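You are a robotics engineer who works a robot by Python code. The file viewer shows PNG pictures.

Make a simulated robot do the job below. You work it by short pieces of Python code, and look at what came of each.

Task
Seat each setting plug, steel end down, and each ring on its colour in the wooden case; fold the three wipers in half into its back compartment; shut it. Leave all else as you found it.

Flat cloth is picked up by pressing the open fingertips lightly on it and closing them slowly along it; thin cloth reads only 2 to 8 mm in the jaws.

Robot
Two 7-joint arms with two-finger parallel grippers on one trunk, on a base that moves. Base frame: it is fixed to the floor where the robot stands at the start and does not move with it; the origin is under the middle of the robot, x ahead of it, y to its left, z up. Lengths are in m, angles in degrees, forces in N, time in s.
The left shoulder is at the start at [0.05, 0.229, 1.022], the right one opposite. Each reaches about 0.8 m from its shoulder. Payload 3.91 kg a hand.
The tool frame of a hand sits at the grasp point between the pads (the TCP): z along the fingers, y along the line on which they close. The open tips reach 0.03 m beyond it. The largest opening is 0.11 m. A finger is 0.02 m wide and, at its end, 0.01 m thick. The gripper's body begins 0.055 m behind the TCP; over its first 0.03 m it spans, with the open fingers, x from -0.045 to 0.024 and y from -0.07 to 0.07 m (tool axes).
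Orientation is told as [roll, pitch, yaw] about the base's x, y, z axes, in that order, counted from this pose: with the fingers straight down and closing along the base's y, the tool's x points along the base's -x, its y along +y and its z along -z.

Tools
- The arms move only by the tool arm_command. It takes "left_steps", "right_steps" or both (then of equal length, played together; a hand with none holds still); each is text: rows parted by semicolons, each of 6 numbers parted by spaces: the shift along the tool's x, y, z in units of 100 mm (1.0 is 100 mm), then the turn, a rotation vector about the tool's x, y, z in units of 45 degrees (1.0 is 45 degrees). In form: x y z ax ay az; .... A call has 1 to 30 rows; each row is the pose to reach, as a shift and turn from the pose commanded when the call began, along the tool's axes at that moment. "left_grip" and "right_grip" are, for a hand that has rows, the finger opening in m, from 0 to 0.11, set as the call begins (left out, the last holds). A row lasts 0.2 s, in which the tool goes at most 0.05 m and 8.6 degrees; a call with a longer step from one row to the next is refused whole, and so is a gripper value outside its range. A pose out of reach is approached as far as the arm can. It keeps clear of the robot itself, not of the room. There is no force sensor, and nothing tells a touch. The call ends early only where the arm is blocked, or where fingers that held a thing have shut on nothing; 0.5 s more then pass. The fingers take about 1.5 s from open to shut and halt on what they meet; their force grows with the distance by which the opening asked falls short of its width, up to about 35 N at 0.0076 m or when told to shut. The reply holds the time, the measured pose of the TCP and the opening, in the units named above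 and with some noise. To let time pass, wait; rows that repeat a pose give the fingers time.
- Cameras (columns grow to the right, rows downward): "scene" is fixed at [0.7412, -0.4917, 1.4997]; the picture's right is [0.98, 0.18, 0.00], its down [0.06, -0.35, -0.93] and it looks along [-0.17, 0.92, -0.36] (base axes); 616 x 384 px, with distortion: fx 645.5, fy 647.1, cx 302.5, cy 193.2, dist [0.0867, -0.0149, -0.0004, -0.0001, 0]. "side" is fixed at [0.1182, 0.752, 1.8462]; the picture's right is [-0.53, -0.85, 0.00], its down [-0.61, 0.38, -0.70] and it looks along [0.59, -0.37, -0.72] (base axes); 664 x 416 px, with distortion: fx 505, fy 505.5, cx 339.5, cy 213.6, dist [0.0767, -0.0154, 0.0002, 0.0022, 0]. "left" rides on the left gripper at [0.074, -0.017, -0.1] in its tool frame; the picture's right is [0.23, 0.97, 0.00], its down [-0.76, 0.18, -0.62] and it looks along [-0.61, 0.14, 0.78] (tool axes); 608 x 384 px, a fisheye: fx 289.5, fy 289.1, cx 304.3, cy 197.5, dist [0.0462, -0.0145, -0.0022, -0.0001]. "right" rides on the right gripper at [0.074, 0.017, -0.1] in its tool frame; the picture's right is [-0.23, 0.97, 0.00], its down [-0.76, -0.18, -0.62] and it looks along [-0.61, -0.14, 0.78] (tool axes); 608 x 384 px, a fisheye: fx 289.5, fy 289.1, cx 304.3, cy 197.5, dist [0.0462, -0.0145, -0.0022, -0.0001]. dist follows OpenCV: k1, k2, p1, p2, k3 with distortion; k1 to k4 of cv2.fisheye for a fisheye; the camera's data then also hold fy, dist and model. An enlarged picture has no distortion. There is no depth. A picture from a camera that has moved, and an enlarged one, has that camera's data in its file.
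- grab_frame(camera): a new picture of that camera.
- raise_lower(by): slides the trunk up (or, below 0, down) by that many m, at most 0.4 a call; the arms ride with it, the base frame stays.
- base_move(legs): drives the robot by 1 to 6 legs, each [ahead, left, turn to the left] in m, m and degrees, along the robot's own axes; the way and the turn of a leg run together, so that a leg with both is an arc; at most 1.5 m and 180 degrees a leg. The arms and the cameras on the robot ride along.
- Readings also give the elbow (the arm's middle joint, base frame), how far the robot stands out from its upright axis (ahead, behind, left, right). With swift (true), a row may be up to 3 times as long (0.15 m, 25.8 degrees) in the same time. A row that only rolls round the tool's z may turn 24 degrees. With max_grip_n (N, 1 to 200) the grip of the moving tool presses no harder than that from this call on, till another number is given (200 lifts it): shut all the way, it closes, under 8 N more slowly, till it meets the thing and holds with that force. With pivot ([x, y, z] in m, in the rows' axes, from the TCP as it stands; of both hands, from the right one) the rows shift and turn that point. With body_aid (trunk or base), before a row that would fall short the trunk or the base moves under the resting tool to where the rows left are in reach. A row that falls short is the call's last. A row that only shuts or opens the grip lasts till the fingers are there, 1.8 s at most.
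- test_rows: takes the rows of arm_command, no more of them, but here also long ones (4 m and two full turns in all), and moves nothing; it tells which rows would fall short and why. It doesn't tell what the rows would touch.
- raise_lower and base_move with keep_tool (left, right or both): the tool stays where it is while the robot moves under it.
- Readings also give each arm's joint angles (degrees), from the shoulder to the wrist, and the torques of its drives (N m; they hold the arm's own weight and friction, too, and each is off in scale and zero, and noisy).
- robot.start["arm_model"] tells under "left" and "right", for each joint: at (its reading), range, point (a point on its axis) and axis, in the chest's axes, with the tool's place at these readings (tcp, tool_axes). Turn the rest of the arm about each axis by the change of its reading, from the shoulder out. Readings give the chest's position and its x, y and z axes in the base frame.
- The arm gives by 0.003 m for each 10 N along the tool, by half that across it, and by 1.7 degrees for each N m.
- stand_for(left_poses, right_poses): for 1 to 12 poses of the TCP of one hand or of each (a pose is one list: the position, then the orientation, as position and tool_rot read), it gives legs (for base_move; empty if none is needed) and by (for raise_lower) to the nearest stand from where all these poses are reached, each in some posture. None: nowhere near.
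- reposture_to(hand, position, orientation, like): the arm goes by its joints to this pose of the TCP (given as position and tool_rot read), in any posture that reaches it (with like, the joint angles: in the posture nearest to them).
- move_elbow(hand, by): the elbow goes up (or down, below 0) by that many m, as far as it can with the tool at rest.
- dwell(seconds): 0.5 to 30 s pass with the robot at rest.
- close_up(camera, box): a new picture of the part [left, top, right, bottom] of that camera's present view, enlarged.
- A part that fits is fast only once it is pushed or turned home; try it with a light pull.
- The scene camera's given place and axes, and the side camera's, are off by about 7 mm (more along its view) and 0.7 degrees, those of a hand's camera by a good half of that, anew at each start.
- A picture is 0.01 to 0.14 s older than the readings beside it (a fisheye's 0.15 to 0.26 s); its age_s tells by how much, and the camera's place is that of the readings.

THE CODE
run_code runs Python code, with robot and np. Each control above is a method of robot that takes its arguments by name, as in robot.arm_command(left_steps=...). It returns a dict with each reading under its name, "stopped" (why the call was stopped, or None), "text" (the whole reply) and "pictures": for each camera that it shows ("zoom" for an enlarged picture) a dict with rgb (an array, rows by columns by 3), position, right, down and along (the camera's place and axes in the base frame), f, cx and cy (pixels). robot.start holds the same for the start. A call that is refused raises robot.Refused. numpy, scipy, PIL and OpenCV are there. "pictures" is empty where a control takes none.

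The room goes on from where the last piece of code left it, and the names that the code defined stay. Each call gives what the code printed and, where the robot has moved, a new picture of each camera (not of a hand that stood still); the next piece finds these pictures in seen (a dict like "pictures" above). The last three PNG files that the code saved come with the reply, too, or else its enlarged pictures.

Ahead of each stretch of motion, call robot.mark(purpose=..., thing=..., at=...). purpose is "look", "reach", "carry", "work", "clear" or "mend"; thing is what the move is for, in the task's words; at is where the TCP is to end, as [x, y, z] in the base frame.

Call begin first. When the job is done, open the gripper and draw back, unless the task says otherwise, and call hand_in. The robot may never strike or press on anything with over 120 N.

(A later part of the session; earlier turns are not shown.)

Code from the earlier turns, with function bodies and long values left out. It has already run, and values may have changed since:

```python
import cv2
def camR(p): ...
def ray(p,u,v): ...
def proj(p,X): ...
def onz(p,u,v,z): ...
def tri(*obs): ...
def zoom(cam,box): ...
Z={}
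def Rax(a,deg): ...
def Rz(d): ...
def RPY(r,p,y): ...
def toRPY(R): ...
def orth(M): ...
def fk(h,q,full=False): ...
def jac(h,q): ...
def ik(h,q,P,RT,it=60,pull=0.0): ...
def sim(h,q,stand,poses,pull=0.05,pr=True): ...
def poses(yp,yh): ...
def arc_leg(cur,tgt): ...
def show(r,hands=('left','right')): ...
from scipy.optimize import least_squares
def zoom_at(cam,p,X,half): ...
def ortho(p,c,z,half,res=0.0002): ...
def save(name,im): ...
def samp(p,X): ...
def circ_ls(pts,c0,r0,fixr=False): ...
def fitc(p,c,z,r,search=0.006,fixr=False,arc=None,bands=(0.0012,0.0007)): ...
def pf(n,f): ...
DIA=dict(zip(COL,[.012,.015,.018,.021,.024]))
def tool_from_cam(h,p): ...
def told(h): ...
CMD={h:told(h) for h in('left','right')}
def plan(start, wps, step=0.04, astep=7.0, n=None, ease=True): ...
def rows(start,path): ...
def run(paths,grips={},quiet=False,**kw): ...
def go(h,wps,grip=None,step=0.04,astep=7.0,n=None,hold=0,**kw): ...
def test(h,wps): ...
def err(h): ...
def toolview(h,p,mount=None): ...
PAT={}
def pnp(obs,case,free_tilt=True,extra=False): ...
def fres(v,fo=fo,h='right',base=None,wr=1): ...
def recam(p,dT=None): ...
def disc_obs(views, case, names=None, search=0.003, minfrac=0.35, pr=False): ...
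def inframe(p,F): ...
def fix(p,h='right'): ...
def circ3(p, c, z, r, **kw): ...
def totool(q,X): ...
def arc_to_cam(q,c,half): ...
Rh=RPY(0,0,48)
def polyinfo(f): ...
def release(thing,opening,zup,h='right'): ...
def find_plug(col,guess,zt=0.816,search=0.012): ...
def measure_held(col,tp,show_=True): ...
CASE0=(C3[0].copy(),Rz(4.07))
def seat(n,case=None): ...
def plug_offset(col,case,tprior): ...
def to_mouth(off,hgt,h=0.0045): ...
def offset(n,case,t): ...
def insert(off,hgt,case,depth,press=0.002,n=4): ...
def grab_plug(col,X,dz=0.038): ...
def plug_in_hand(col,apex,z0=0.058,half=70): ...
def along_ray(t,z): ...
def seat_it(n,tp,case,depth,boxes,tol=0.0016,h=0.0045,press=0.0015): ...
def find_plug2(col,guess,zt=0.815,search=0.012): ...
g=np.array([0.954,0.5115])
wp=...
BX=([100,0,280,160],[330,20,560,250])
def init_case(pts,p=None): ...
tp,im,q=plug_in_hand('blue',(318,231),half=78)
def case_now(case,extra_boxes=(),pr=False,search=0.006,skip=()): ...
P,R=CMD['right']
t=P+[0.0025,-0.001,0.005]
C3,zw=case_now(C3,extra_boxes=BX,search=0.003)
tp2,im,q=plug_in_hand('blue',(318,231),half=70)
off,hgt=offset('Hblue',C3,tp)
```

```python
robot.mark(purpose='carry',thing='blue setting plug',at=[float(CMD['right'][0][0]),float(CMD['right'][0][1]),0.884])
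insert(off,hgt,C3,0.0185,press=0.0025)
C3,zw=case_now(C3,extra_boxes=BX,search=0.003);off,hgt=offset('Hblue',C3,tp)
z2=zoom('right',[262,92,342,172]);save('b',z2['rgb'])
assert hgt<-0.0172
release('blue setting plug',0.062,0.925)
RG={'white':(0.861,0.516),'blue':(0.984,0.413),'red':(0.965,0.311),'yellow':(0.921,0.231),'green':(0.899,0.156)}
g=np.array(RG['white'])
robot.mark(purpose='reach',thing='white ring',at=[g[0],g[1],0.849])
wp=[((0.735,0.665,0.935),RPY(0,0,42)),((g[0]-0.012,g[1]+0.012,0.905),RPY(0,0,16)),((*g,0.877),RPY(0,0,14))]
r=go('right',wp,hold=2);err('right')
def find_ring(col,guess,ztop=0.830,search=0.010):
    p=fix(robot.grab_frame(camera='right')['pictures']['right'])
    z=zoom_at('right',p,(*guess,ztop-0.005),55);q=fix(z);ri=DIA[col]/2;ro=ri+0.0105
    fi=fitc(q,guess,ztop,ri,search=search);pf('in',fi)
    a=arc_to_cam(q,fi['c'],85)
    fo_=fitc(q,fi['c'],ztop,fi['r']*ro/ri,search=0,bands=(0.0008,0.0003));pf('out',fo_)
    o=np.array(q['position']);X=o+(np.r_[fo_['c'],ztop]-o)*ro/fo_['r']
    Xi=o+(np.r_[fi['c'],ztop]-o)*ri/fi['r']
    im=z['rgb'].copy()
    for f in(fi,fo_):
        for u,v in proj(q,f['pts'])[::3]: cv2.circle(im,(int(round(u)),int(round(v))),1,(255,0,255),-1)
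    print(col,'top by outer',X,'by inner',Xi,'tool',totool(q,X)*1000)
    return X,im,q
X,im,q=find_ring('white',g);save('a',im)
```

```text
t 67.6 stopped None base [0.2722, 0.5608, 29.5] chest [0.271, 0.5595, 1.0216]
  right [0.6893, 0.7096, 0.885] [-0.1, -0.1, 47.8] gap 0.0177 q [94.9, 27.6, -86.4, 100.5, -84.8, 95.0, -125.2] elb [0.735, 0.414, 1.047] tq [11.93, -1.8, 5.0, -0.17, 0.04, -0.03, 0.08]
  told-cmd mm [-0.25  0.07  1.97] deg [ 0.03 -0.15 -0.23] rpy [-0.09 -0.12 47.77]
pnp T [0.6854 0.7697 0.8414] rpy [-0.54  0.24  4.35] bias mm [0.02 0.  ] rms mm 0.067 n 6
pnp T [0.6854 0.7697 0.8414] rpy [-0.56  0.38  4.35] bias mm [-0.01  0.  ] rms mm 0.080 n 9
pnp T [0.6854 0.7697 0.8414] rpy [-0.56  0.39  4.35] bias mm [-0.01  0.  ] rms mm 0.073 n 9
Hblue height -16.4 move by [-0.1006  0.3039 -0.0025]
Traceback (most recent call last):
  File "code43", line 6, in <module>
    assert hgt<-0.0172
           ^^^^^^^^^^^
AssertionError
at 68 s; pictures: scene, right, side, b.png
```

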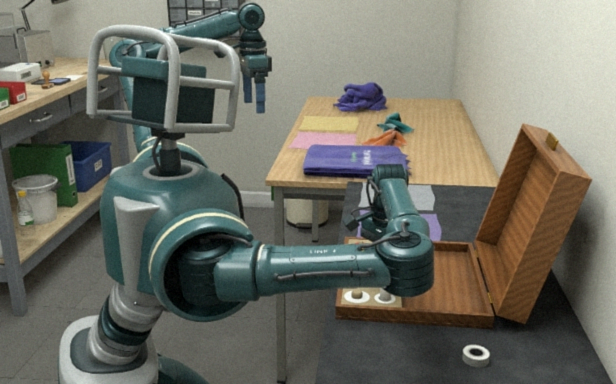

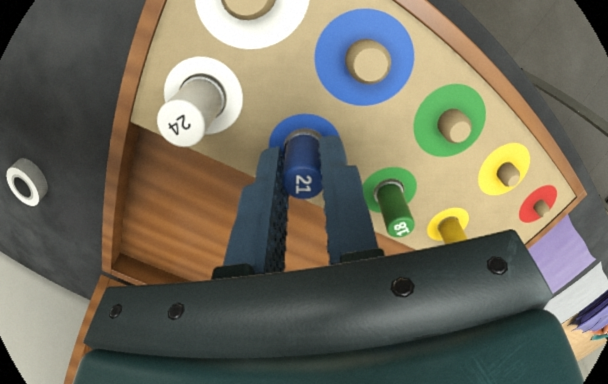

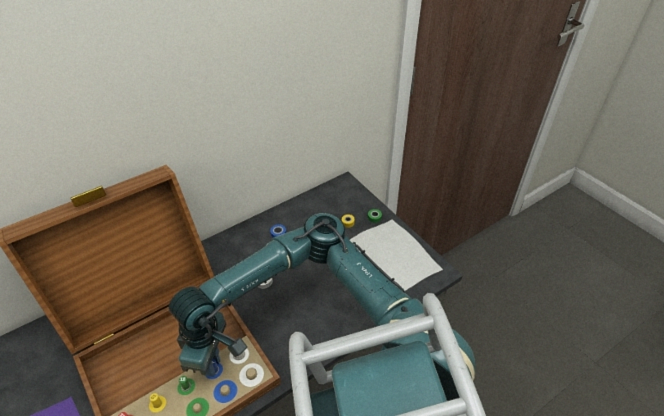

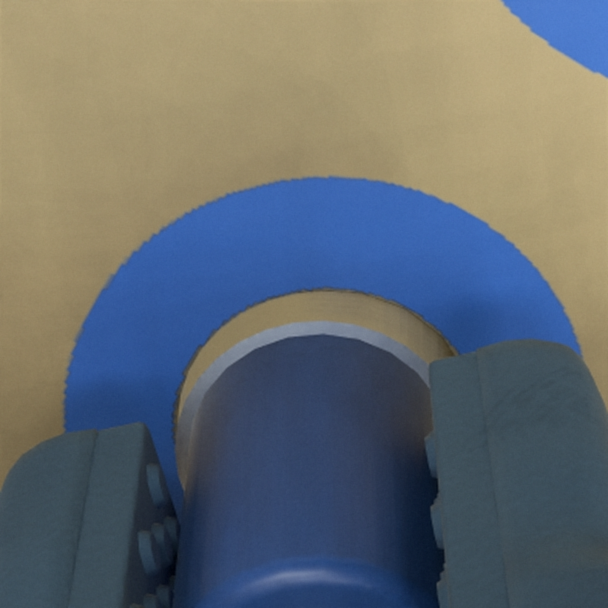

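```python
CASE0=(np.array([0.6865,0.7697,0.8442]),Rz(4.3))
release('blue setting plug',0.062,0.925)
RG={'white':(0.861,0.516),'blue':(0.984,0.413),'red':(0.965,0.311),'yellow':(0.921,0.231),'green':(0.899,0.156)}
g=np.array(RG['white'])
robot.mark(purpose='reach',thing='white ring',at=[g[0],g[1],0.849])
wp=[((0.735,0.665,0.935),RPY(0,0,42)),((g[0]-0.012,g[1]+0.012,0.905),RPY(0,0,16)),((*g,0.877),RPY(0,0,14))]
r=go('right',wp,hold=2);err('right')
def find_ring(col,guess,ztop=0.831,search=0.010):
    p=fix(robot.grab_frame(camera='right')['pictures']['right'])
    z=zoom_at('right',p,(*guess,ztop-0.005),60);q=fix(z);ri=DIA[col]/2;ro=ri+0.0105
    fi=fitc(q,guess,ztop,ri,search=search);pf('in',fi)
    fo_=fitc(q,fi['c'],ztop,fi['r']*ro/ri,search=0,bands=(0.0008,0.0003));pf('out',fo_)
    o=np.array(q['position']);X=o+(np.r_[fo_['c'],ztop]-o)*ro/fo_['r']
    Xi=o+(np.r_[fi['c'],ztop]-o)*ri/fi['r']
    im=z['rgb'].copy()
    for f in(fi,fo_):
        for u,v in proj(q,f['pts'])[::3]: cv2.circle(im,(int(round(u)),int(round(v))),1,(255,0,255),-1)
    print(col,'top by outer',X,'by inner',Xi,'tool',totool(q,X)*1000)
    return X,im,q
X,im,q=find_ring('white',g);save('a',im)
for dz in (0.012,0.014,0.016):
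    f=fitc(q,X,X[2]-dz,0.0225,search=0.001,arc=arc_to_cam(q,X,70),bands=(0.0005,0.0003));pf('bottom %.3f'%dz,f)
```

```text
t 71.4 stopped None base [0.2722, 0.5608, 29.5] chest [0.2711, 0.5598, 1.0227]
  right [0.8606, 0.5159, 0.8765] [0.0, -0.2, 14.0] gap 0.0626 q [92.7, 57.2, -85.9, 91.5, -88.5, 96.2, -130.2] elb [0.7101, 0.2569, 1.033] tq [12.85, -0.94, 6.67, 0.4, 0.0, 0.05, 0.08]
  told-cmd mm [-0.59 -0.04 -0.34] deg [ 0.02 -0.2  -0.04] rpy [-0.03 -0.2  13.96]
in         c 0.8607 0.5174 d 23.76 rms 0.03 frac 1.00
out        c 0.8607 0.5174 d 43.91 rms 0.06 frac 1.00
white top by outer [0.8626 0.5174 0.8275] by inner [0.8615 0.5174 0.8296] tool [-2.2712  0.9093 49.1613]
bottom 0.012 c 0.8609 0.5173 d 44.18 rms 0.03 frac 1.00
bottom 0.014 c 0.8619 0.5174 d 44.76 rms 0.04 frac 1.00
bottom 0.016 c 0.8628 0.5174 d 45.30 rms 0.04 frac 1.00
at 71 s; pictures: scene, right, side, a.png
```

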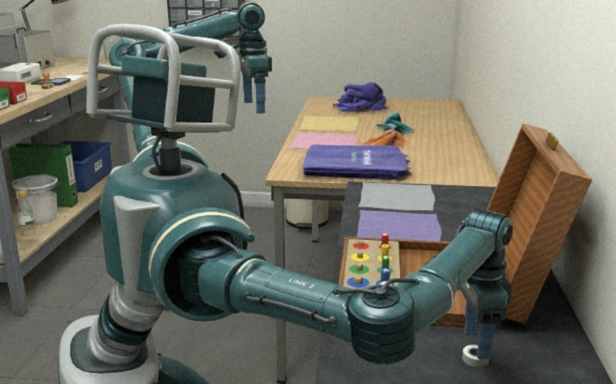

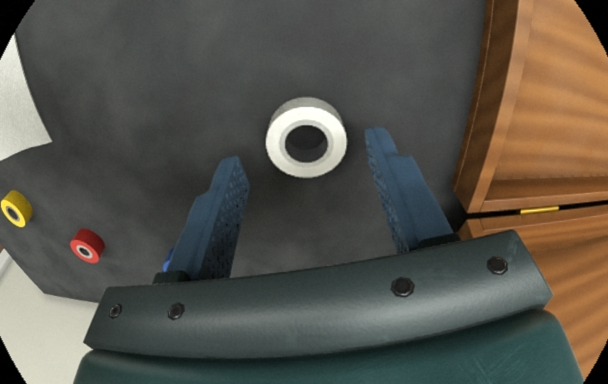

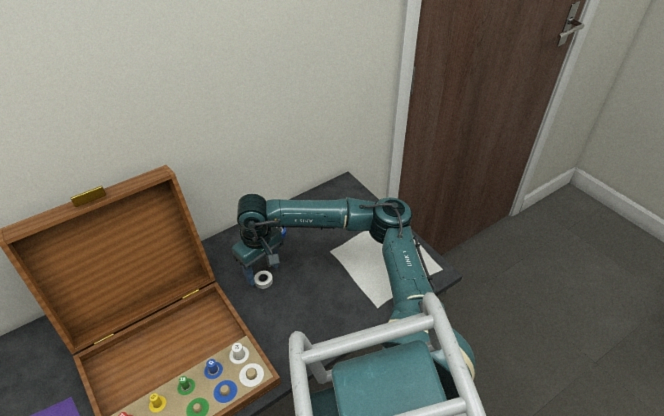

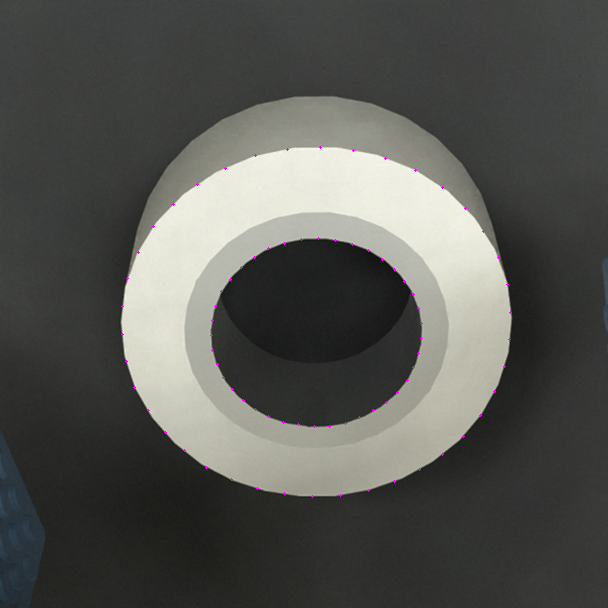

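```python
def find_ring(col,guess,ztop=0.831,search=0.010):
    p=fix(robot.grab_frame(camera='right')['pictures']['right'])
    z=zoom_at('right',p,(*guess,ztop-0.005),60);q=fix(z);ri=DIA[col]/2;ro=ri+0.0100
    fi=fitc(q,guess,ztop,ri,search=search)
    fo_=fitc(q,fi['c'],ztop,fi['r']*ro/ri,search=0,bands=(0.0008,0.0003))
    o=np.array(q['position']);X=o+(np.r_[fo_['c'],ztop]-o)*(ro*0.998)/fo_['r']
    Xi=o+(np.r_[fi['c'],ztop]-o)*(ri*0.997-0.00008)/fi['r']
    im=z['rgb'].copy()
    for f in(fi,fo_):
        for u,v in proj(q,f['pts'])[::3]: cv2.circle(im,(int(round(u)),int(round(v))),1,(255,0,255),-1)
    print(col,'top by outer',X,'by inner',Xi,'frac %.2f %.2f'%(fi['frac'],fo_['frac']),'tool',totool(q,X)*1000)
    return X,Xi,im,min(fi['frac'],fo_['frac'])
def grab_ring(col,X):
    R=CMD['right'][1];P,_=told('right');e=P-CMD['right'][0]
    t=np.array([X[0]-e[0],X[1]-e[1],X[2]+0.0185])
    robot.mark(purpose='reach',thing=col+' ring',at=[float(x) for x in t])
    go('right',[((t[0],t[1],0.5*(t[2]+CMD['right'][0][2])),R),(t,R)],step=0.02,quiet=True)
    r=go('right',[CMD['right']],grip=0.0,max_grip_n=20)
    return r['right_finger_gap']
X,Xi,im,fr=find_ring('white',g)
gap=grab_ring('white',X);assert 0.040<gap<0.046
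H=seat('Dwhite')+[-0.001,0,0];print(H)
robot.mark(purpose='carry',thing='white ring',at=[H[0],H[1],0.878])
P=CMD['right'][0]
wp=[((P[0]-0.008,P[1]+0.002,0.885),RPY(0,0,15)),((0.74,0.57,0.93),RPY(0,0,32)),((H[0]+0.008,H[1]-0.010,0.925),RPY(0,0,46)),((H[0],H[1],0.897),Rh)]
test('right',wp)
r=go('right',wp,hold=2);err('right')
zc=zoom('right',[250,110,360,220]);save('a',zc['rgb'])
```

```text
white top by outer [0.8607 0.5173 0.831 ] by inner [0.8607 0.5174 0.831 ] frac 1.00 1.00 tool [-0.4619  1.2958 45.6761]
t 73.8 stopped None base [0.2722, 0.5608, 29.5] chest [0.2712, 0.5597, 1.0227]
  right [0.8608, 0.5181, 0.8493] [0.0, -0.2, 14.0] gap 0.0432 q [89.8, 57.2, -86.7, 91.8, -90.2, 93.0, -130.1] elb [0.71, 0.2581, 1.023] tq [12.54, -1.25, 6.66, 0.31, 0.05, 0.02, 0.09]
[0.6387 0.6458 0.8442]
every row is in reach
t 76.1 stopped None base [0.2722, 0.5608, 29.5] chest [0.2711, 0.5598, 1.023]
  right [0.6385, 0.6462, 0.8969] [0.0, -0.1, 48.2] gap 0.0432 q [96.4, 36.8, -84.4, 119.5, -80.9, 95.6, -115.5] elb [0.7349, 0.3628, 1.054] tq [12.07, -0.96, 6.29, -0.71, 0.08, 0.09, 0.04]
  told-cmd mm [-0.01  0.06 -0.05] deg [ 0.08 -0.09  0.21] rpy [-0.01 -0.11 48.21]
at 76 s; pictures: scene, right, side, a.png
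```

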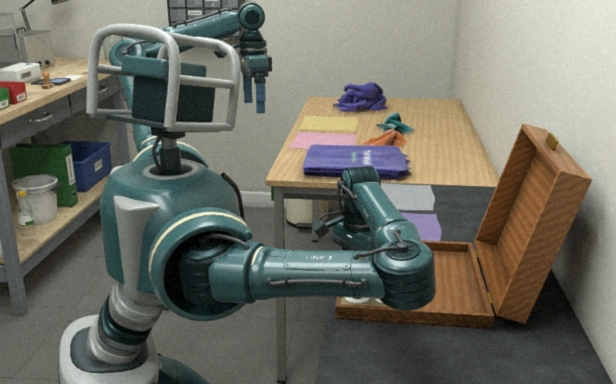

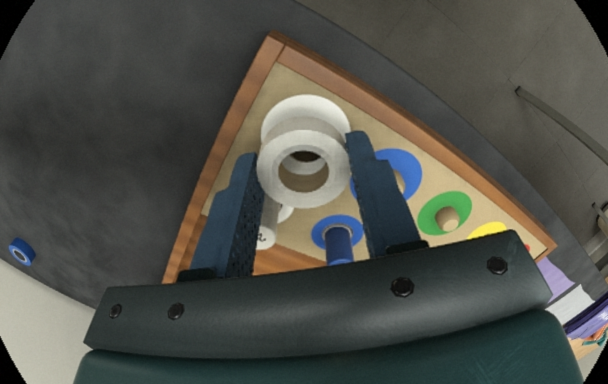

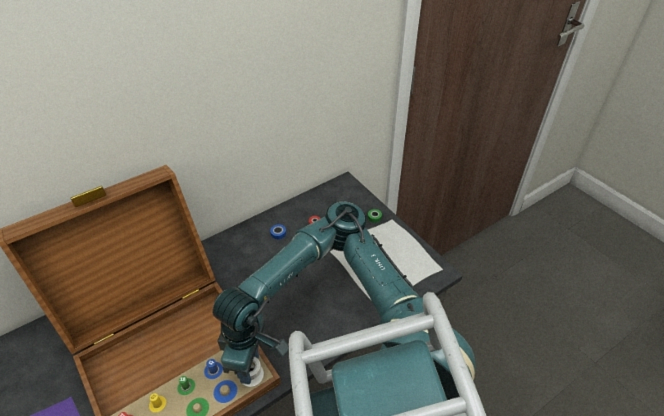

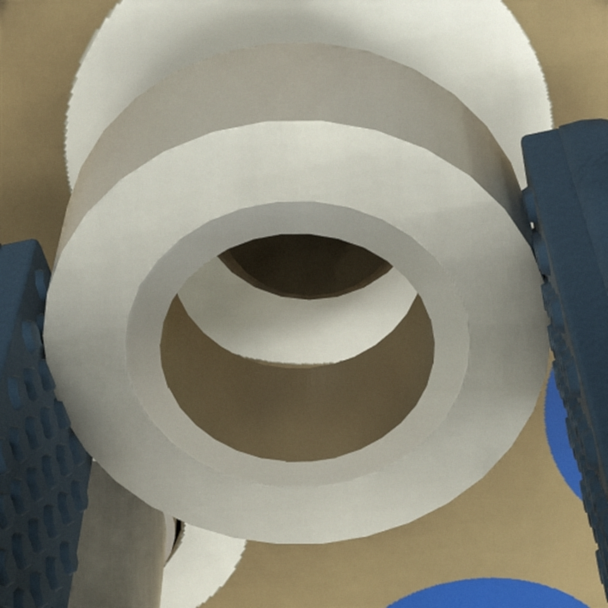

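```python
def ring_in_hand(col):
    z=zoom('right',[250,110,360,220]);q=fix(z);P,RT=q['tool'];ri=DIA[col]/2;ro=ri+0.01
    c=P+RT@np.array([0,0,0.0183]);o=np.array(q['position'])
    fo_=fitc(q,c,c[2],ro,search=0.002,bands=(0.0006,0.0003))
    fi=fitc(q,fo_['c'],c[2],fo_['r']*ri/ro,search=0,bands=(0.0004,0.0003))
    X=o+(np.r_[fo_['c'],c[2]]-o)*(ro*0.998)/fo_['r'];t=totool(q,X)
    print('ring top in tool',t*1000,'inner off',(fi['c']-fo_['c'])*1000,'d %.2f %.2f'%(fi['r']*2000,fo_['r']*2000),'frac %.2f %.2f rms %.2f'%(fi['frac'],fo_['frac'],fo_['rms']*1000))
    im=z['rgb'].copy()
    for f in(fi,fo_):
        for u,v in proj(q,f['pts'])[::3]: cv2.circle(im,(int(round(u)),int(round(v))),1,(255,0,255),-1)
    return t+[0,0,0.015],im
def peg_case(col,case,boxes):
    vs=[fix(zoom('right',b)) for b in boxes]
    o=disc_obs(vs,case,search=0.004,minfrac=0.25);assert len(o)>=2
    case=pnp(o,case,free_tilt=len(o)>2)
    o=disc_obs(vs,case,search=0.0,minfrac=0.25,pr=True);case=pnp(o,case,free_tilt=len(o)>2)
    return case
tr,im=ring_in_hand('white');save('a',im)
BR=([230,70,380,220],[290,130,470,280],[390,160,540,280])
C4=peg_case('white',(CASE0[0],Rax([1,0,0],-0.5)@Rax([0,1,0],0.5)@CASE0[1]),BR)
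off,hgt=offset('Dwhite',C4,tr)
```

```text
ring top in tool [-0.2506 -0.1876 17.928 ] inner off [0.0268 0.0294] d 23.92 44.06 frac 1.00 0.95 rms 0.08
pnp T [0.6831 0.7708 0.8427] rpy [-0.59  0.54  4.87] bias mm [-0.03  0.  ] rms mm 0.072 n 6
Dyellow    c -0.0560 0.0599 d 41.90 rms 0.06 frac 0.42
Dgreen     c -0.0560 0.0000 d 44.83 rms 0.05 frac 0.99
Hblue      c -0.0000 -0.0600 d 39.04 rms 0.07 frac 0.79
Dblue      c -0.0560 -0.0601 d 47.94 rms 0.04 frac 0.63
Hwhite     c -0.0000 -0.1196 d 41.02 rms 0.15 frac 0.29
Dwhite     c -0.0560 -0.1200 d 50.90 rms 0.07 frac 0.62
pnp T [0.6831 0.7707 0.8427] rpy [-0.6   0.54  4.87] bias mm [-0.04  0.  ] rms mm 0.079 n 6
Dwhite height 19.6 move by [-1.3396  0.6503  0.0042]
at 76 s; pictures: a.png
```

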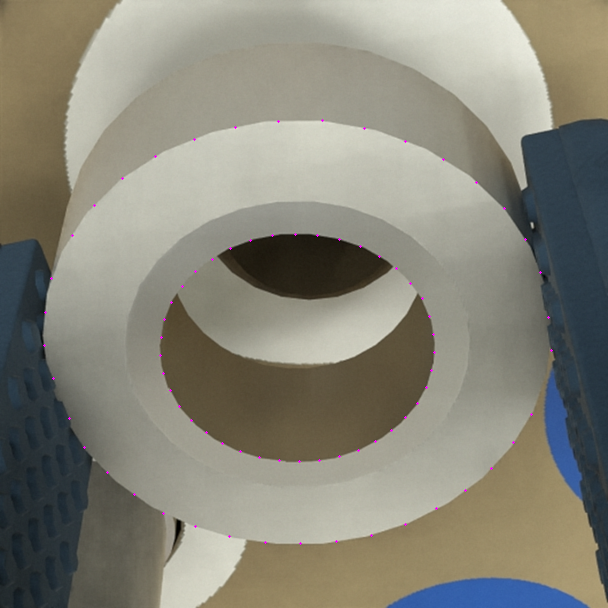

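```python
def put_ring(col,tr,case,boxes):
    off,hgt=offset('D'+col,case,tr)
    assert np.linalg.norm(off)<0.006 and 0.014<hgt<0.026
    P,R=CMD['right'];nn=case[1][:,2];t0=P+off-nn*(hgt-0.015);t1=P+off-nn*(hgt+0.002)
    path=[(t0,R)]+[(t0+(t1-t0)*s,R) for s in (0.25,0.5,0.75,1,1)]
    run({'right':path});err('right')
    case=peg_case(col,case,boxes);t2,im=ring_in_hand(col);off,hgt=offset('D'+col,case,t2)
    return case,hgt,im
C4,hgt,im=put_ring('white',tr,C4,BR);save('a',im)
```

```text
Dwhite height 19.6 move by [-1.3396  0.6503  0.0042]
t 77.4 stopped None base [0.2722, 0.5608, 29.5] chest [0.271, 0.5597, 1.0231]
  right [0.6368, 0.6469, 0.8767] [0.0, -0.1, 48.2] gap 0.0432 q [94.2, 36.8, -85.9, 120.3, -83.8, 94.0, -115.0] elb [0.7359, 0.3639, 1.044] tq [10.75, -0.89, 5.22, -0.36, 0.1, -0.07, 0.03]
  told-cmd mm [-0.09  0.5   1.45] deg [ 0.1  -0.09  0.21] rpy [ 0.   -0.13 48.21]
pnp T [0.684  0.77   0.8406] rpy [-0.5   0.61  4.41] bias mm [-0.03  0.  ] rms mm 0.065 n 4
Dgreen     c -0.0561 -0.0000 d 44.73 rms 0.05 frac 0.57
Hblue      c 0.0000 -0.0600 d 39.07 rms 0.04 frac 0.72
Dblue      c -0.0560 -0.0600 d 47.95 rms 0.04 frac 0.62
Dwhite     c -0.0560 -0.1200 d 50.77 rms 0.09 frac 0.53
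pnp T [0.684  0.77   0.8407] rpy [-0.48  0.58  4.42] bias mm [-0.03  0.  ] rms mm 0.068 n 4
ring top in tool [-0.2386 -0.1715 17.9167] inner off [0.0274 0.0306] d 23.91 44.06 frac 1.00 0.97 rms 0.08
Dwhite height 1.7 move by [ 0.0617 -0.7626  0.0064]
at 77 s; pictures: scene, right, side, a.png
```

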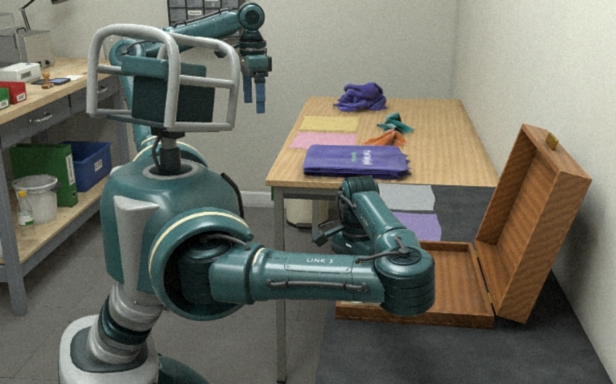

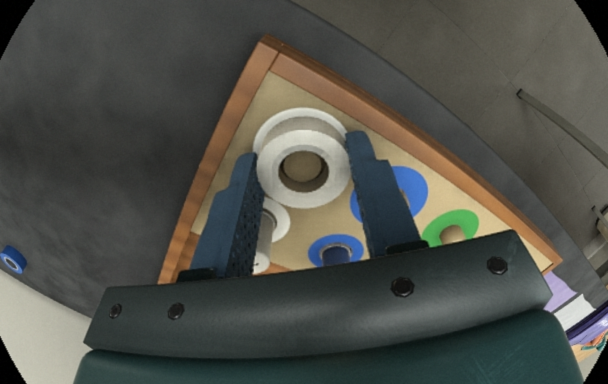

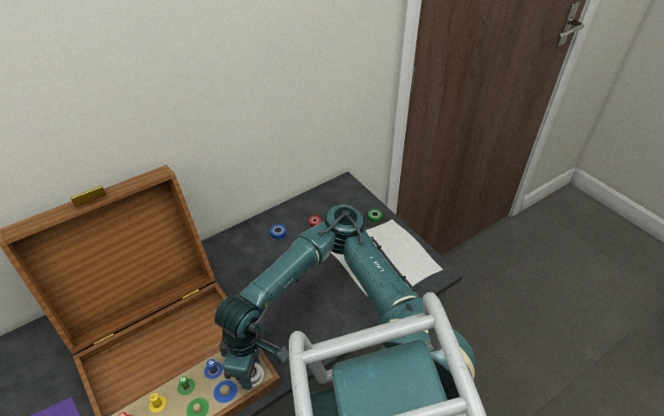

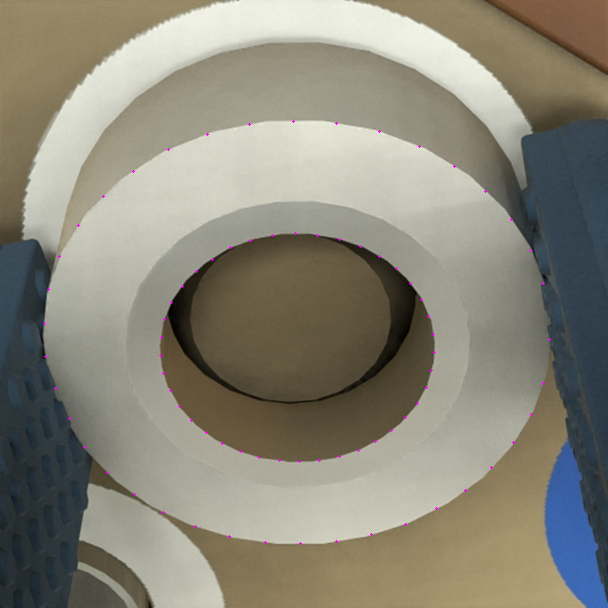

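```python
def ring_approach(col,yaw,via):
    g=np.array(RG[col])
    robot.mark(purpose='reach',thing=col+' ring',at=[g[0],g[1],0.849])
    d=np.array(via[-1][0][:2])-g;d/=np.linalg.norm(d)
    wp=via+[((*(g+0.018*d),0.90),RPY(0,0,yaw+2)),((*g,0.877),RPY(0,0,yaw))]
    test('right',wp+[((*g,0.848),RPY(0,0,yaw))])
    r=go('right',wp,hold=3);err('right')
    return find_ring(col,g)
release('white ring',0.059,0.92)
zc=zoom('right',[240,60,370,190]);save('b',zc['rgb'])
X,Xi,im,fr=ring_approach('blue',5,[((0.68,0.605,0.935),RPY(0,0,42)),((0.85,0.47,0.93),RPY(0,0,18))]);save('a',im)
```

```text
every row is in reach
t 82.0 stopped None base [0.2722, 0.5608, 29.5] chest [0.2709, 0.5599, 1.022]
  right [0.9835, 0.4129, 0.8768] [-0.2, 0.0, 5.0] gap 0.0592 q [93.7, 53.4, -87.1, 55.2, -91.7, 96.1, -153.9] elb [0.718, 0.2758, 1.0361] tq [14.27, -2.03, 5.35, 0.41, 0.02, -0.06, 0.09]
  told-cmd mm [-0.56 -0.26 -0.07] deg [-0.18  0.01  0.03] rpy [-0.18  0.02  5.03]
blue top by outer [0.986  0.4138 0.8328] by inner [0.986  0.4138 0.8328] frac 1.00 1.00 tool [-2.6934  0.9799 44.1052]
at 82 s; pictures: scene, right, side, b.png, a.png
```

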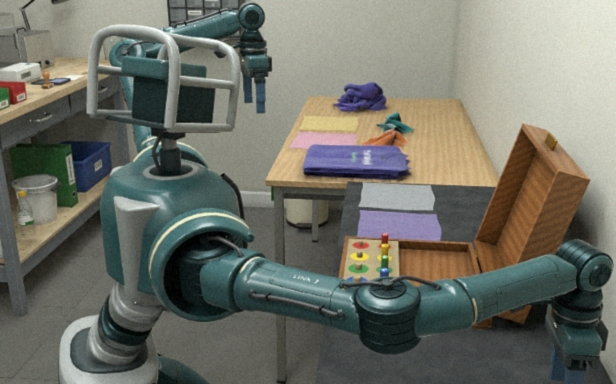

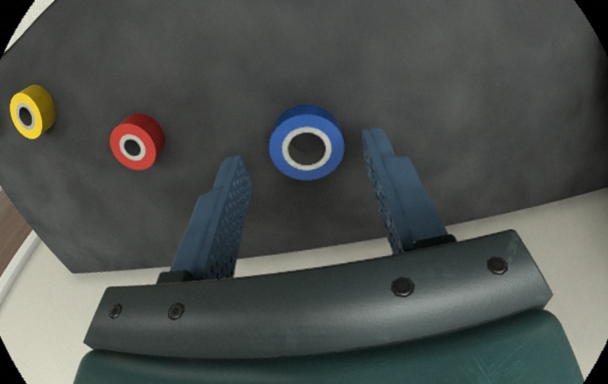

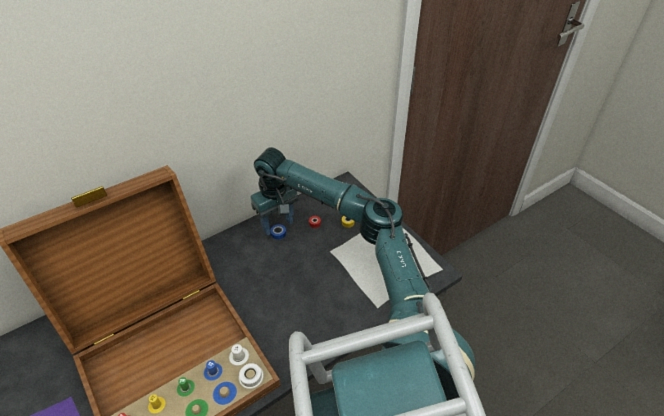

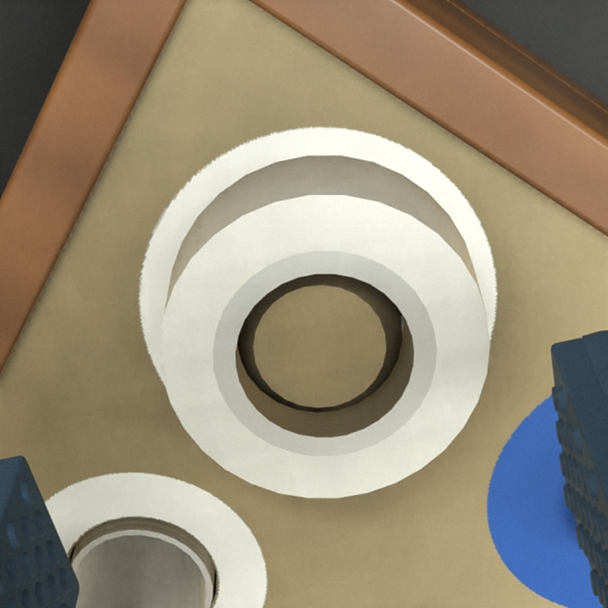

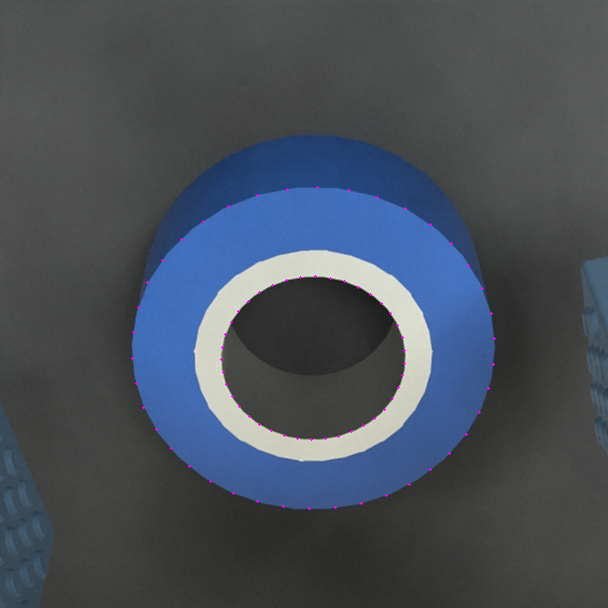

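```python
CASE1=(np.array([0.6845,0.770,0.8435]),Rax([1,0,0],-0.5)@Rax([0,1,0],0.4)@Rz(4.4))
def ring_carry(col,X,yaw0,dH=(0,0,0),yawh=48):
    gap=grab_ring(col,X);assert abs(gap-(DIA[col]+0.019))<0.003
    H=seat('D'+col,CASE1)+np.array(dH)
    robot.mark(purpose='carry',thing=col+' ring',at=[H[0],H[1],0.878])
    P=CMD['right'][0];d=H[:2]-P[:2];d/=np.linalg.norm(d)
    wp=[((*(P[:2]+0.012*d),0.885),RPY(0,0,yaw0+1)),((0.76,0.57,0.935),RPY(0,0,28)),((H[0]+0.008,H[1]-0.014,0.932),RPY(0,0,yawh-2)),((H[0],H[1],0.897),RPY(0,0,yawh))]
    test('right',wp+[((H[0],H[1],0.875),RPY(0,0,yawh))])
    r=go('right',wp,hold=3);err('right')
    tr,im=ring_in_hand(col);save('a',im)
    return tr
tr=ring_carry('blue',X,5)
BR=([230,70,380,220],[290,130,470,280],[390,160,540,280],[110,20,290,200],[150,130,300,280])
C4=peg_case('blue',CASE1,BR);offset('Dblue',C4,tr)
```

```text
t 84.2 stopped None base [0.2722, 0.5608, 29.5] chest [0.2709, 0.5598, 1.0221]
  right [0.9867, 0.4148, 0.8513] [-0.2, 0.0, 5.1] gap 0.0394 q [90.9, 52.9, -87.3, 54.4, -91.7, 93.1, -154.3] elb [0.719, 0.2789, 1.0259] tq [14.09, -1.07, 5.44, 0.4, 0.06, 0.01, 0.05]
every row is in reach
t 87.7 stopped None base [0.2722, 0.5608, 29.5] chest [0.2712, 0.5597, 1.0226]
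  right [0.6334, 0.7065, 0.8969] [0.2, -0.1, 48.0] gap 0.0394 q [95.6, 25.6, -84.3, 108.9, -82.5, 95.8, -114.6] elb [0.7342, 0.4241, 1.053] tq [13.61, -0.18, 6.55, -0.42, 0.15, 0.02, 0.07]
  told-cmd mm [0.16 0.49 0.01] deg [0.24 0.06 0.02] rpy [ 0.21 -0.13 48.02]
ring top in tool [ 0.8468 -0.1387 18.7378] inner off [0.0103 0.027 ] d 20.74 40.76 frac 1.00 0.91 rms 0.08
pnp T [0.6836 0.7715 0.8438] rpy [-0.54  0.51  3.82] bias mm [-0.  0.] rms mm 0.075 n 8
Dred       c -0.0560 0.1200 d 38.99 rms 0.05 frac 0.38
Dyellow    c -0.0560 0.0600 d 42.04 rms 0.05 frac 1.00
Hgreen     c -0.0000 0.0000 d 36.02 rms 0.05 frac 0.71
Dgreen     c -0.0560 0.0001 d 44.78 rms 0.07 frac 0.57
Hblue      c -0.0000 -0.0593 d 37.82 rms 0.10 frac 0.41
Dblue      c -0.0559 -0.0600 d 47.99 rms 0.06 frac 0.54
Hwhite     c -0.0000 -0.1200 d 42.01 rms 0.06 frac 0.83
Dwhite     c -0.0560 -0.1200 d 50.78 rms 0.06 frac 0.61
pnp T [0.6836 0.7715 0.8437] rpy [-0.52  0.53  3.84] bias mm [-0.01  0.  ] rms mm 0.069 n 8
Dblue height 18.5 move by [-1.0104  2.2824 -0.0135]
at 88 s; pictures: scene, right, side, a.png
```

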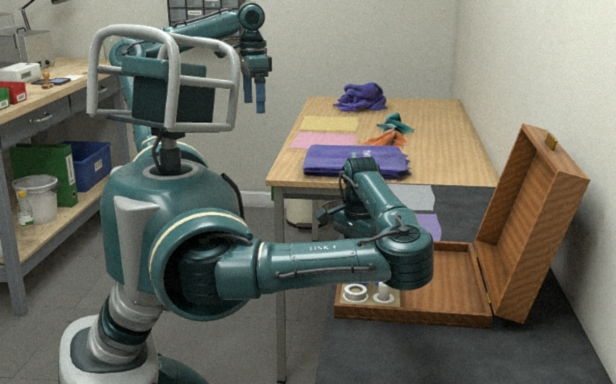

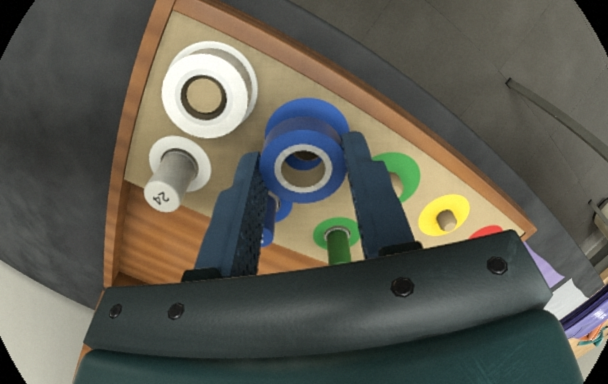

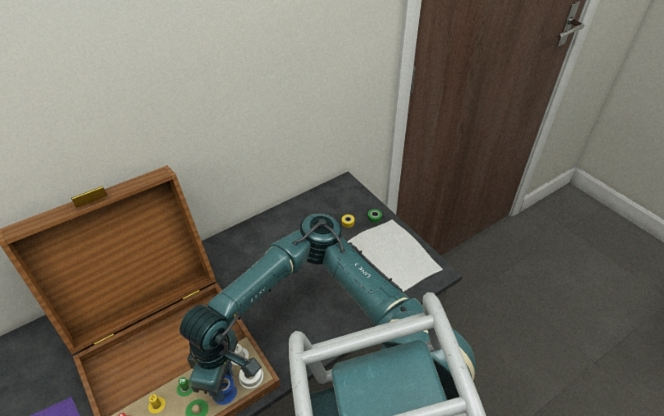

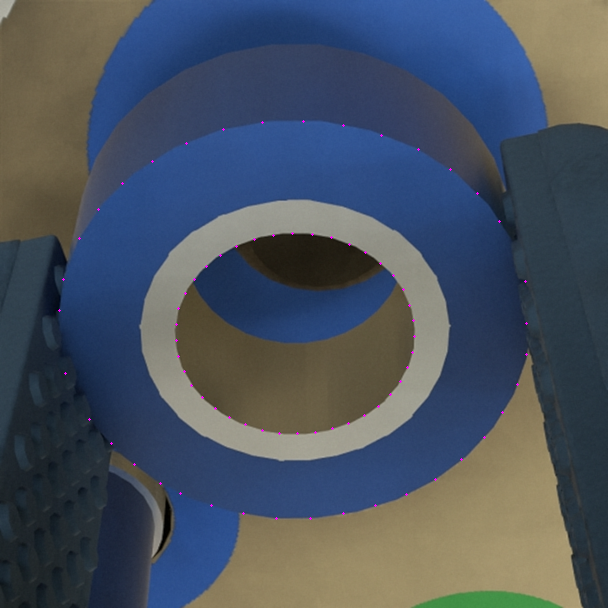

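```python
n1=zoom('side',[140,325,290,416]);n2=zoom('scene',[440,110,616,330]);n3=zoom('side',[0,150,240,300])
def blend(a,b):
    ga=cv2.cvtColor(a,cv2.COLOR_RGB2GRAY);gb=cv2.cvtColor(b,cv2.COLOR_RGB2GRAY);return np.stack([ga,gb,gb],-1)
save('a',blend(Z['sd_case']['rgb'],n1['rgb']));save('b',blend(Z['sc_lid']['rgb'],n2['rgb']));save('c',blend(Z['sd_lid']['rgb'],n3['rgb']))
```

```text
at 88 s; pictures: a.png, b.png, c.png
```

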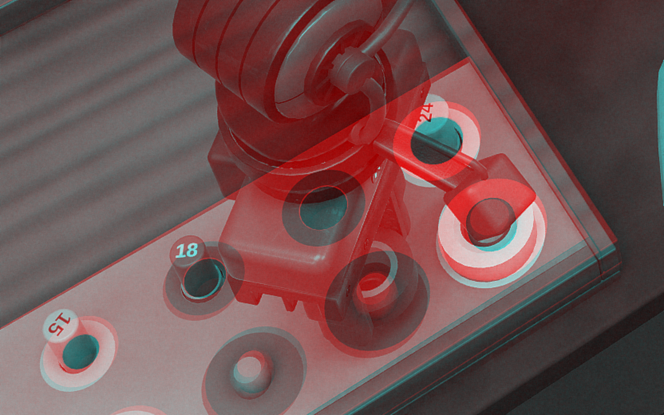

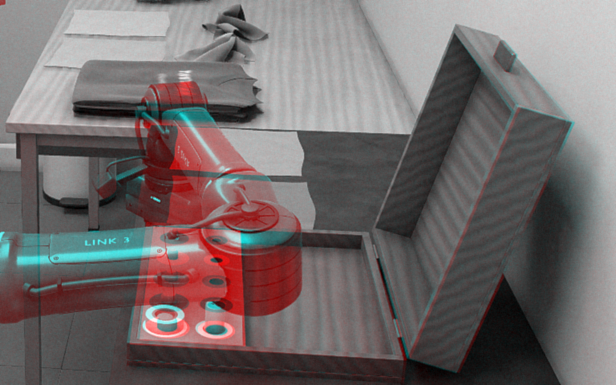

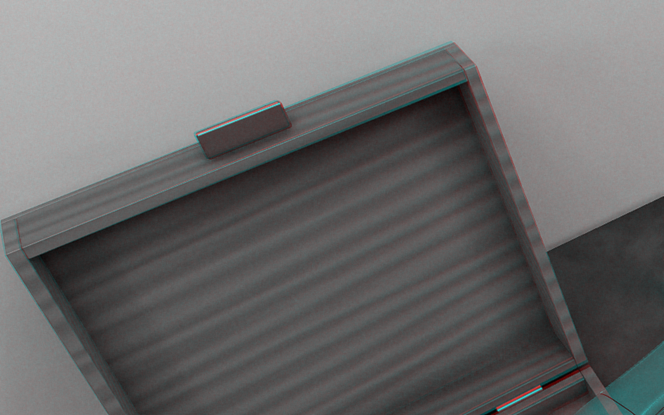

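```python
def put_ring(col,tr,case,boxes,yaw=None):
    off,hgt=offset('D'+col,case,tr)
    assert np.linalg.norm(off)<0.006 and 0.014<hgt<0.026
    P,R=CMD['right'];nn=case[1][:,2]
    R1=R if yaw is None else RPY(0,0,yaw)
    off=off+R@tr-R1@tr
    t0=P+off-nn*(hgt-0.015);t1=P+off-nn*(hgt+0.002)
    path=plan((P,R),[(t0,R1)])+[(t0+(t1-t0)*s,R1) for s in (0.25,0.5,0.75,1,1,1)]
    run({'right':path});Pt,_=err('right')
    case=peg_case(col,case,boxes);t2,im=ring_in_hand(col);off,hgt=offset('D'+col,case,t2)
    return case,hgt,im
C4,hgt,im=put_ring('blue',tr,C4,BR,yaw=38);save('a',im)
```

```text
Dblue height 18.5 move by [-1.0104  2.2824 -0.0135]
t 89.4 stopped None base [0.2722, 0.5608, 29.5] chest [0.2711, 0.5597, 1.0227]
  right [0.6322, 0.7088, 0.8782] [0.1, -0.1, 38.0] gap 0.0394 q [94.0, 25.3, -86.1, 109.3, -84.8, 94.0, -104.3] elb [0.7339, 0.4258, 1.0451] tq [11.83, -1.66, 5.68, -0.13, 0.08, 0.02, 0.07]
  told-cmd mm [-0.08  0.67  1.45] deg [ 0.17 -0.07 -0.  ] rpy [ 0.09 -0.16 38.  ]
pnp T [0.6836 0.7718 0.8435] rpy [-0.54  0.58  3.84] bias mm [-0.02  0.  ] rms mm 0.060 n 8
Dred       c -0.0560 0.1200 d 38.87 rms 0.08 frac 0.57
Dyellow    c -0.0560 0.0600 d 41.96 rms 0.05 frac 0.94
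Hgreen     c -0.0000 -0.0005 d 35.11 rms 0.15 frac 0.53
Dgreen     c -0.0561 0.0001 d 44.78 rms 0.06 frac 0.59
Hblue      c -0.0001 -0.0598 d 38.75 rms 0.11 frac 0.41
Dblue      c -0.0561 -0.0600 d 47.82 rms 0.10 frac 0.55
Hwhite     c -0.0000 -0.1200 d 42.03 rms 0.05 frac 0.70
Dwhite     c -0.0560 -0.1200 d 50.83 rms 0.08 frac 0.64
pnp T [0.6836 0.7718 0.8436] rpy [-0.53  0.56  3.84] bias mm [-0.04  0.  ] rms mm 0.063 n 8
ring top in tool [ 0.594  -0.2104 19.1038] inner off [0.0419 0.0401] d 20.68 40.63 frac 1.00 0.93 rms 0.09
Dblue height -0.8 move by [-0.0963  0.0462  0.0004]
at 89 s; pictures: scene, right, side, a.png
```

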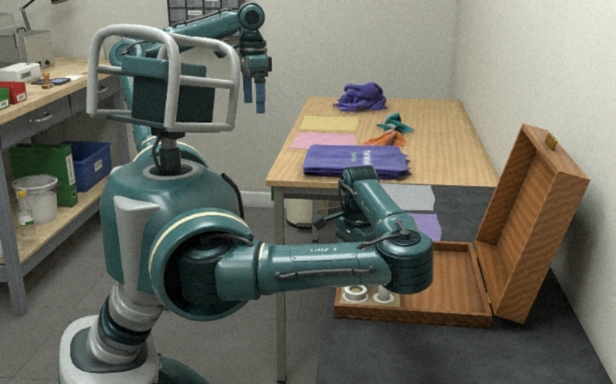

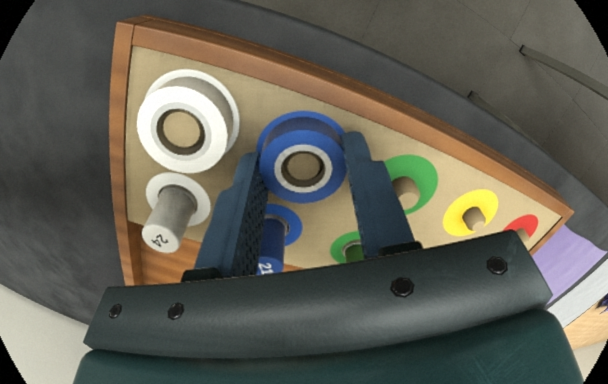

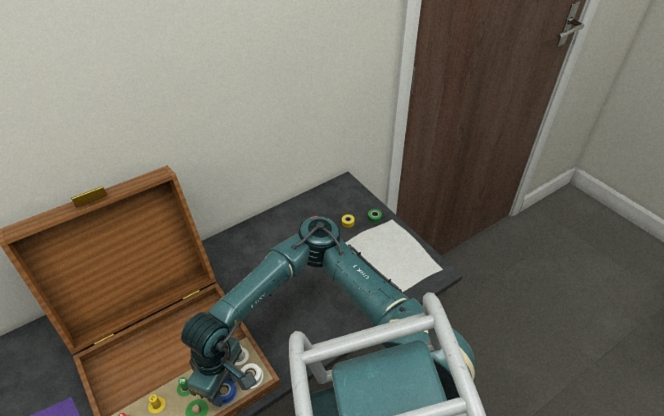

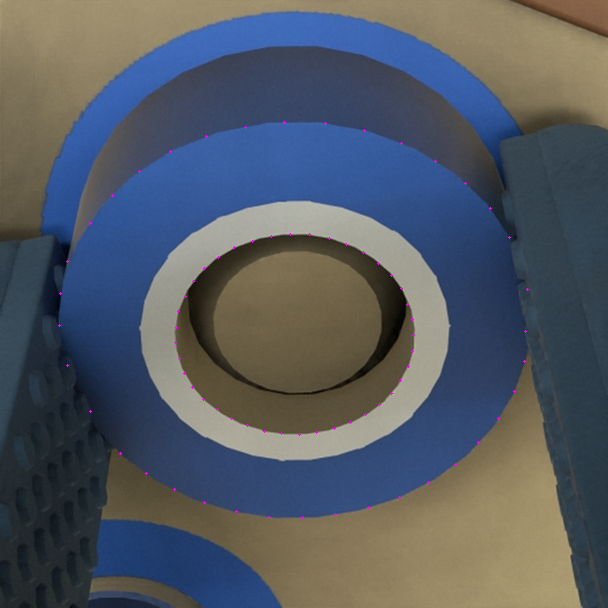

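```python
CASE1=(np.array([0.6840,0.7716,0.8437]),Rax([1,0,0],-0.5)@Rax([0,1,0],0.4)@Rz(3.84))
def ring_approach(col,yaw,via):
    g=np.array(RG[col])
    robot.mark(purpose='reach',thing=col+' ring',at=[g[0],g[1],0.849])
    d=np.array(via[-1][0][:2])-g;d/=np.linalg.norm(d)
    wp=via+[((*(g+0.018*d),0.90),RPY(0,0,yaw+2)),((*g,0.877),RPY(0,0,yaw))]
    test('right',wp+[((*g,0.848),RPY(0,0,yaw))])
    r=go('right',wp,hold=3,grip=DIA[col]+0.036);err('right')
    return find_ring(col,g)
release('blue ring',0.047,0.92)
X,Xi,im,fr=ring_approach('green',-25,[((0.665,0.65,0.935),RPY(0,0,32)),((0.80,0.36,0.93),RPY(0,0,-4))]);save('a',im)
```

```text
every row is in reach
t 94.7 stopped None base [0.2722, 0.5608, 29.5] chest [0.271, 0.5596, 1.0227]
  right [0.8988, 0.156, 0.8771] [-0.2, -0.2, -25.0] gap 0.0544 q [88.2, 88.7, -79.4, 69.0, -93.5, 98.1, -145.6] elb [0.6018, 0.1282, 1.026] tq [6.21, -0.28, 6.41, 0.86, 0.05, 0.03, 0.11]
  told-cmd mm [-0.61  0.31  0.19] deg [-0.26 -0.08 -0.02] rpy [ -0.2   -0.18 -25.02]
green top by outer [0.8971 0.1588 0.832 ] by inner [0.8971 0.1588 0.832 ] frac 1.00 1.00 tool [ 2.3759  1.8726 45.1821]
at 95 s; pictures: scene, right, side, a.png
```

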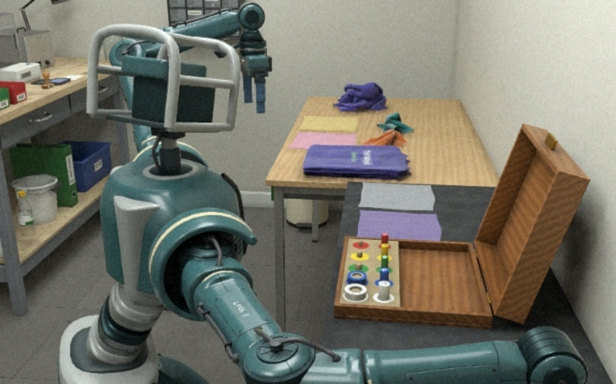

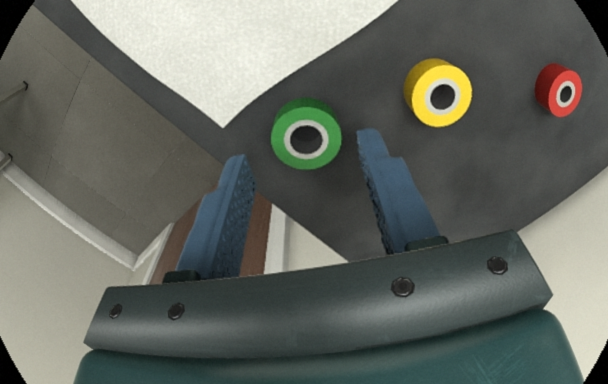

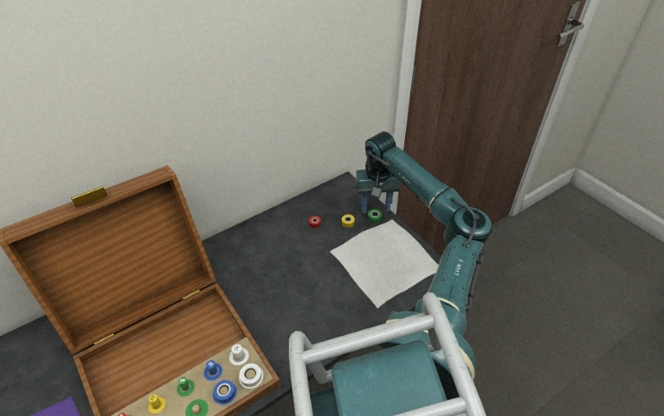

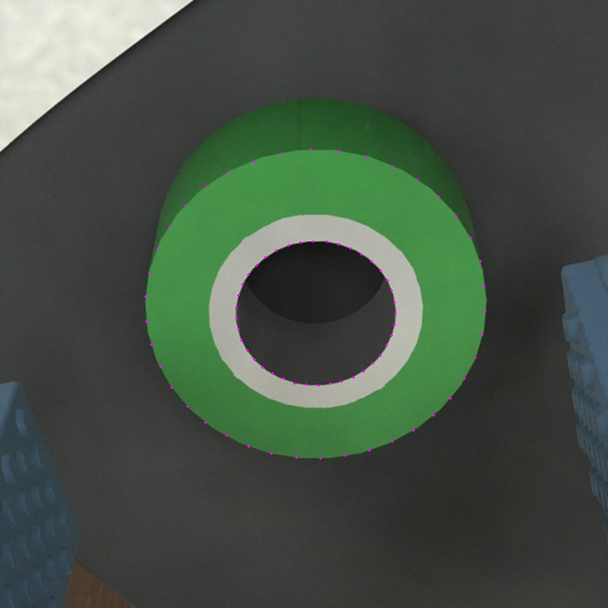

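```python
def ring_carry(col,X,yaw0,dH=(0,0,0),yawh=38):
    gap=grab_ring(col,X);assert abs(gap-(DIA[col]+0.019))<0.003
    H=seat('D'+col,CASE1)+np.array(dH)
    robot.mark(purpose='carry',thing=col+' ring',at=[H[0],H[1],0.878])
    P=CMD['right'][0];d=H[:2]-P[:2];d/=np.linalg.norm(d)
    wp=[((*(P[:2]+0.012*d),0.885),RPY(0,0,yaw0+1)),((0.735,0.54,0.935),RPY(0,0,18)),((H[0]+0.005,H[1]-0.016,0.932),RPY(0,0,yawh-2)),((H[0],H[1],0.897),RPY(0,0,yawh))]
    test('right',wp+[((H[0],H[1],0.875),RPY(0,0,yawh))])
    r=go('right',wp,hold=3);err('right')
    tr,im=ring_in_hand(col);save('b',im)
    return tr
tr=ring_carry('green',X,-25)
BR=([230,70,380,220],[290,130,470,280],[390,140,540,280],[110,40,290,220],[150,130,300,280],[20,40,180,220])
C4=peg_case('green',CASE1,BR);off,hgt=offset('Dgreen',C4,tr)
```

```text
t 97.1 stopped None base [0.2722, 0.5608, 29.5] chest [0.271, 0.5596, 1.0227]
  right [0.8977, 0.1591, 0.8507] [-0.1, -0.1, -25.0] gap 0.0371 q [84.9, 89.4, -81.4, 70.3, -91.4, 93.3, -144.8] elb [0.5991, 0.1259, 1.0241] tq [5.62, 0.59, 6.12, 0.14, 0.15, -0.1, 0.07]
every row is in reach
t 101.6 stopped None base [0.2722, 0.5608, 29.5] chest [0.271, 0.5598, 1.021]
  right [0.6282, 0.7682, 0.8969] [0.1, 0.0, 38.0] gap 0.0371 q [95.3, 14.3, -84.3, 96.0, -84.1, 96.3, -106.3] elb [0.72, 0.4838, 1.0508] tq [14.64, -0.35, 6.69, -0.19, 0.17, 0.0, 0.09]
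  told-cmd mm [ 0.07  0.36 -0.29] deg [ 0.16  0.06 -0.02] rpy [ 0.16 -0.05 37.98]
ring top in tool [ 0.1306 -0.2112 19.0686] inner off [0.0295 0.0244] d 17.72 37.67 frac 1.00 0.93 rms 0.09
pnp T [0.6848 0.7718 0.8443] rpy [-0.48  0.39  3.75] bias mm [-0.02  0.  ] rms mm 0.071 n 10
Hred       c -0.0004 0.1202 d 29.59 rms 0.07 frac 0.38
Dred       c -0.0560 0.1200 d 38.96 rms 0.05 frac 1.00
Hyellow    c 0.0001 0.0600 d 32.99 rms 0.06 frac 0.46
Dyellow    c -0.0560 0.0600 d 41.92 rms 0.04 frac 0.62
Hgreen     c 0.0003 0.0002 d 35.53 rms 0.12 frac 0.31
Dgreen     c -0.0560 0.0001 d 44.89 rms 0.06 frac 0.56
Hblue      c -0.0000 -0.0600 d 39.00 rms 0.04 frac 0.83
Dblue      c -0.0560 -0.0600 d 47.88 rms 0.05 frac 0.61
Hwhite     c -0.0001 -0.1200 d 42.03 rms 0.06 frac 0.82
Dwhite     c -0.0559 -0.1200 d 50.91 rms 0.07 frac 0.67
pnp T [0.6849 0.7718 0.8443] rpy [-0.49  0.4   3.75] bias mm [-0.02  0.  ] rms mm 0.070 n 10
Dgreen height 17.9 move by [ 0.9003  0.2453 -0.0079]
at 102 s; pictures: scene, right, side, b.png
```

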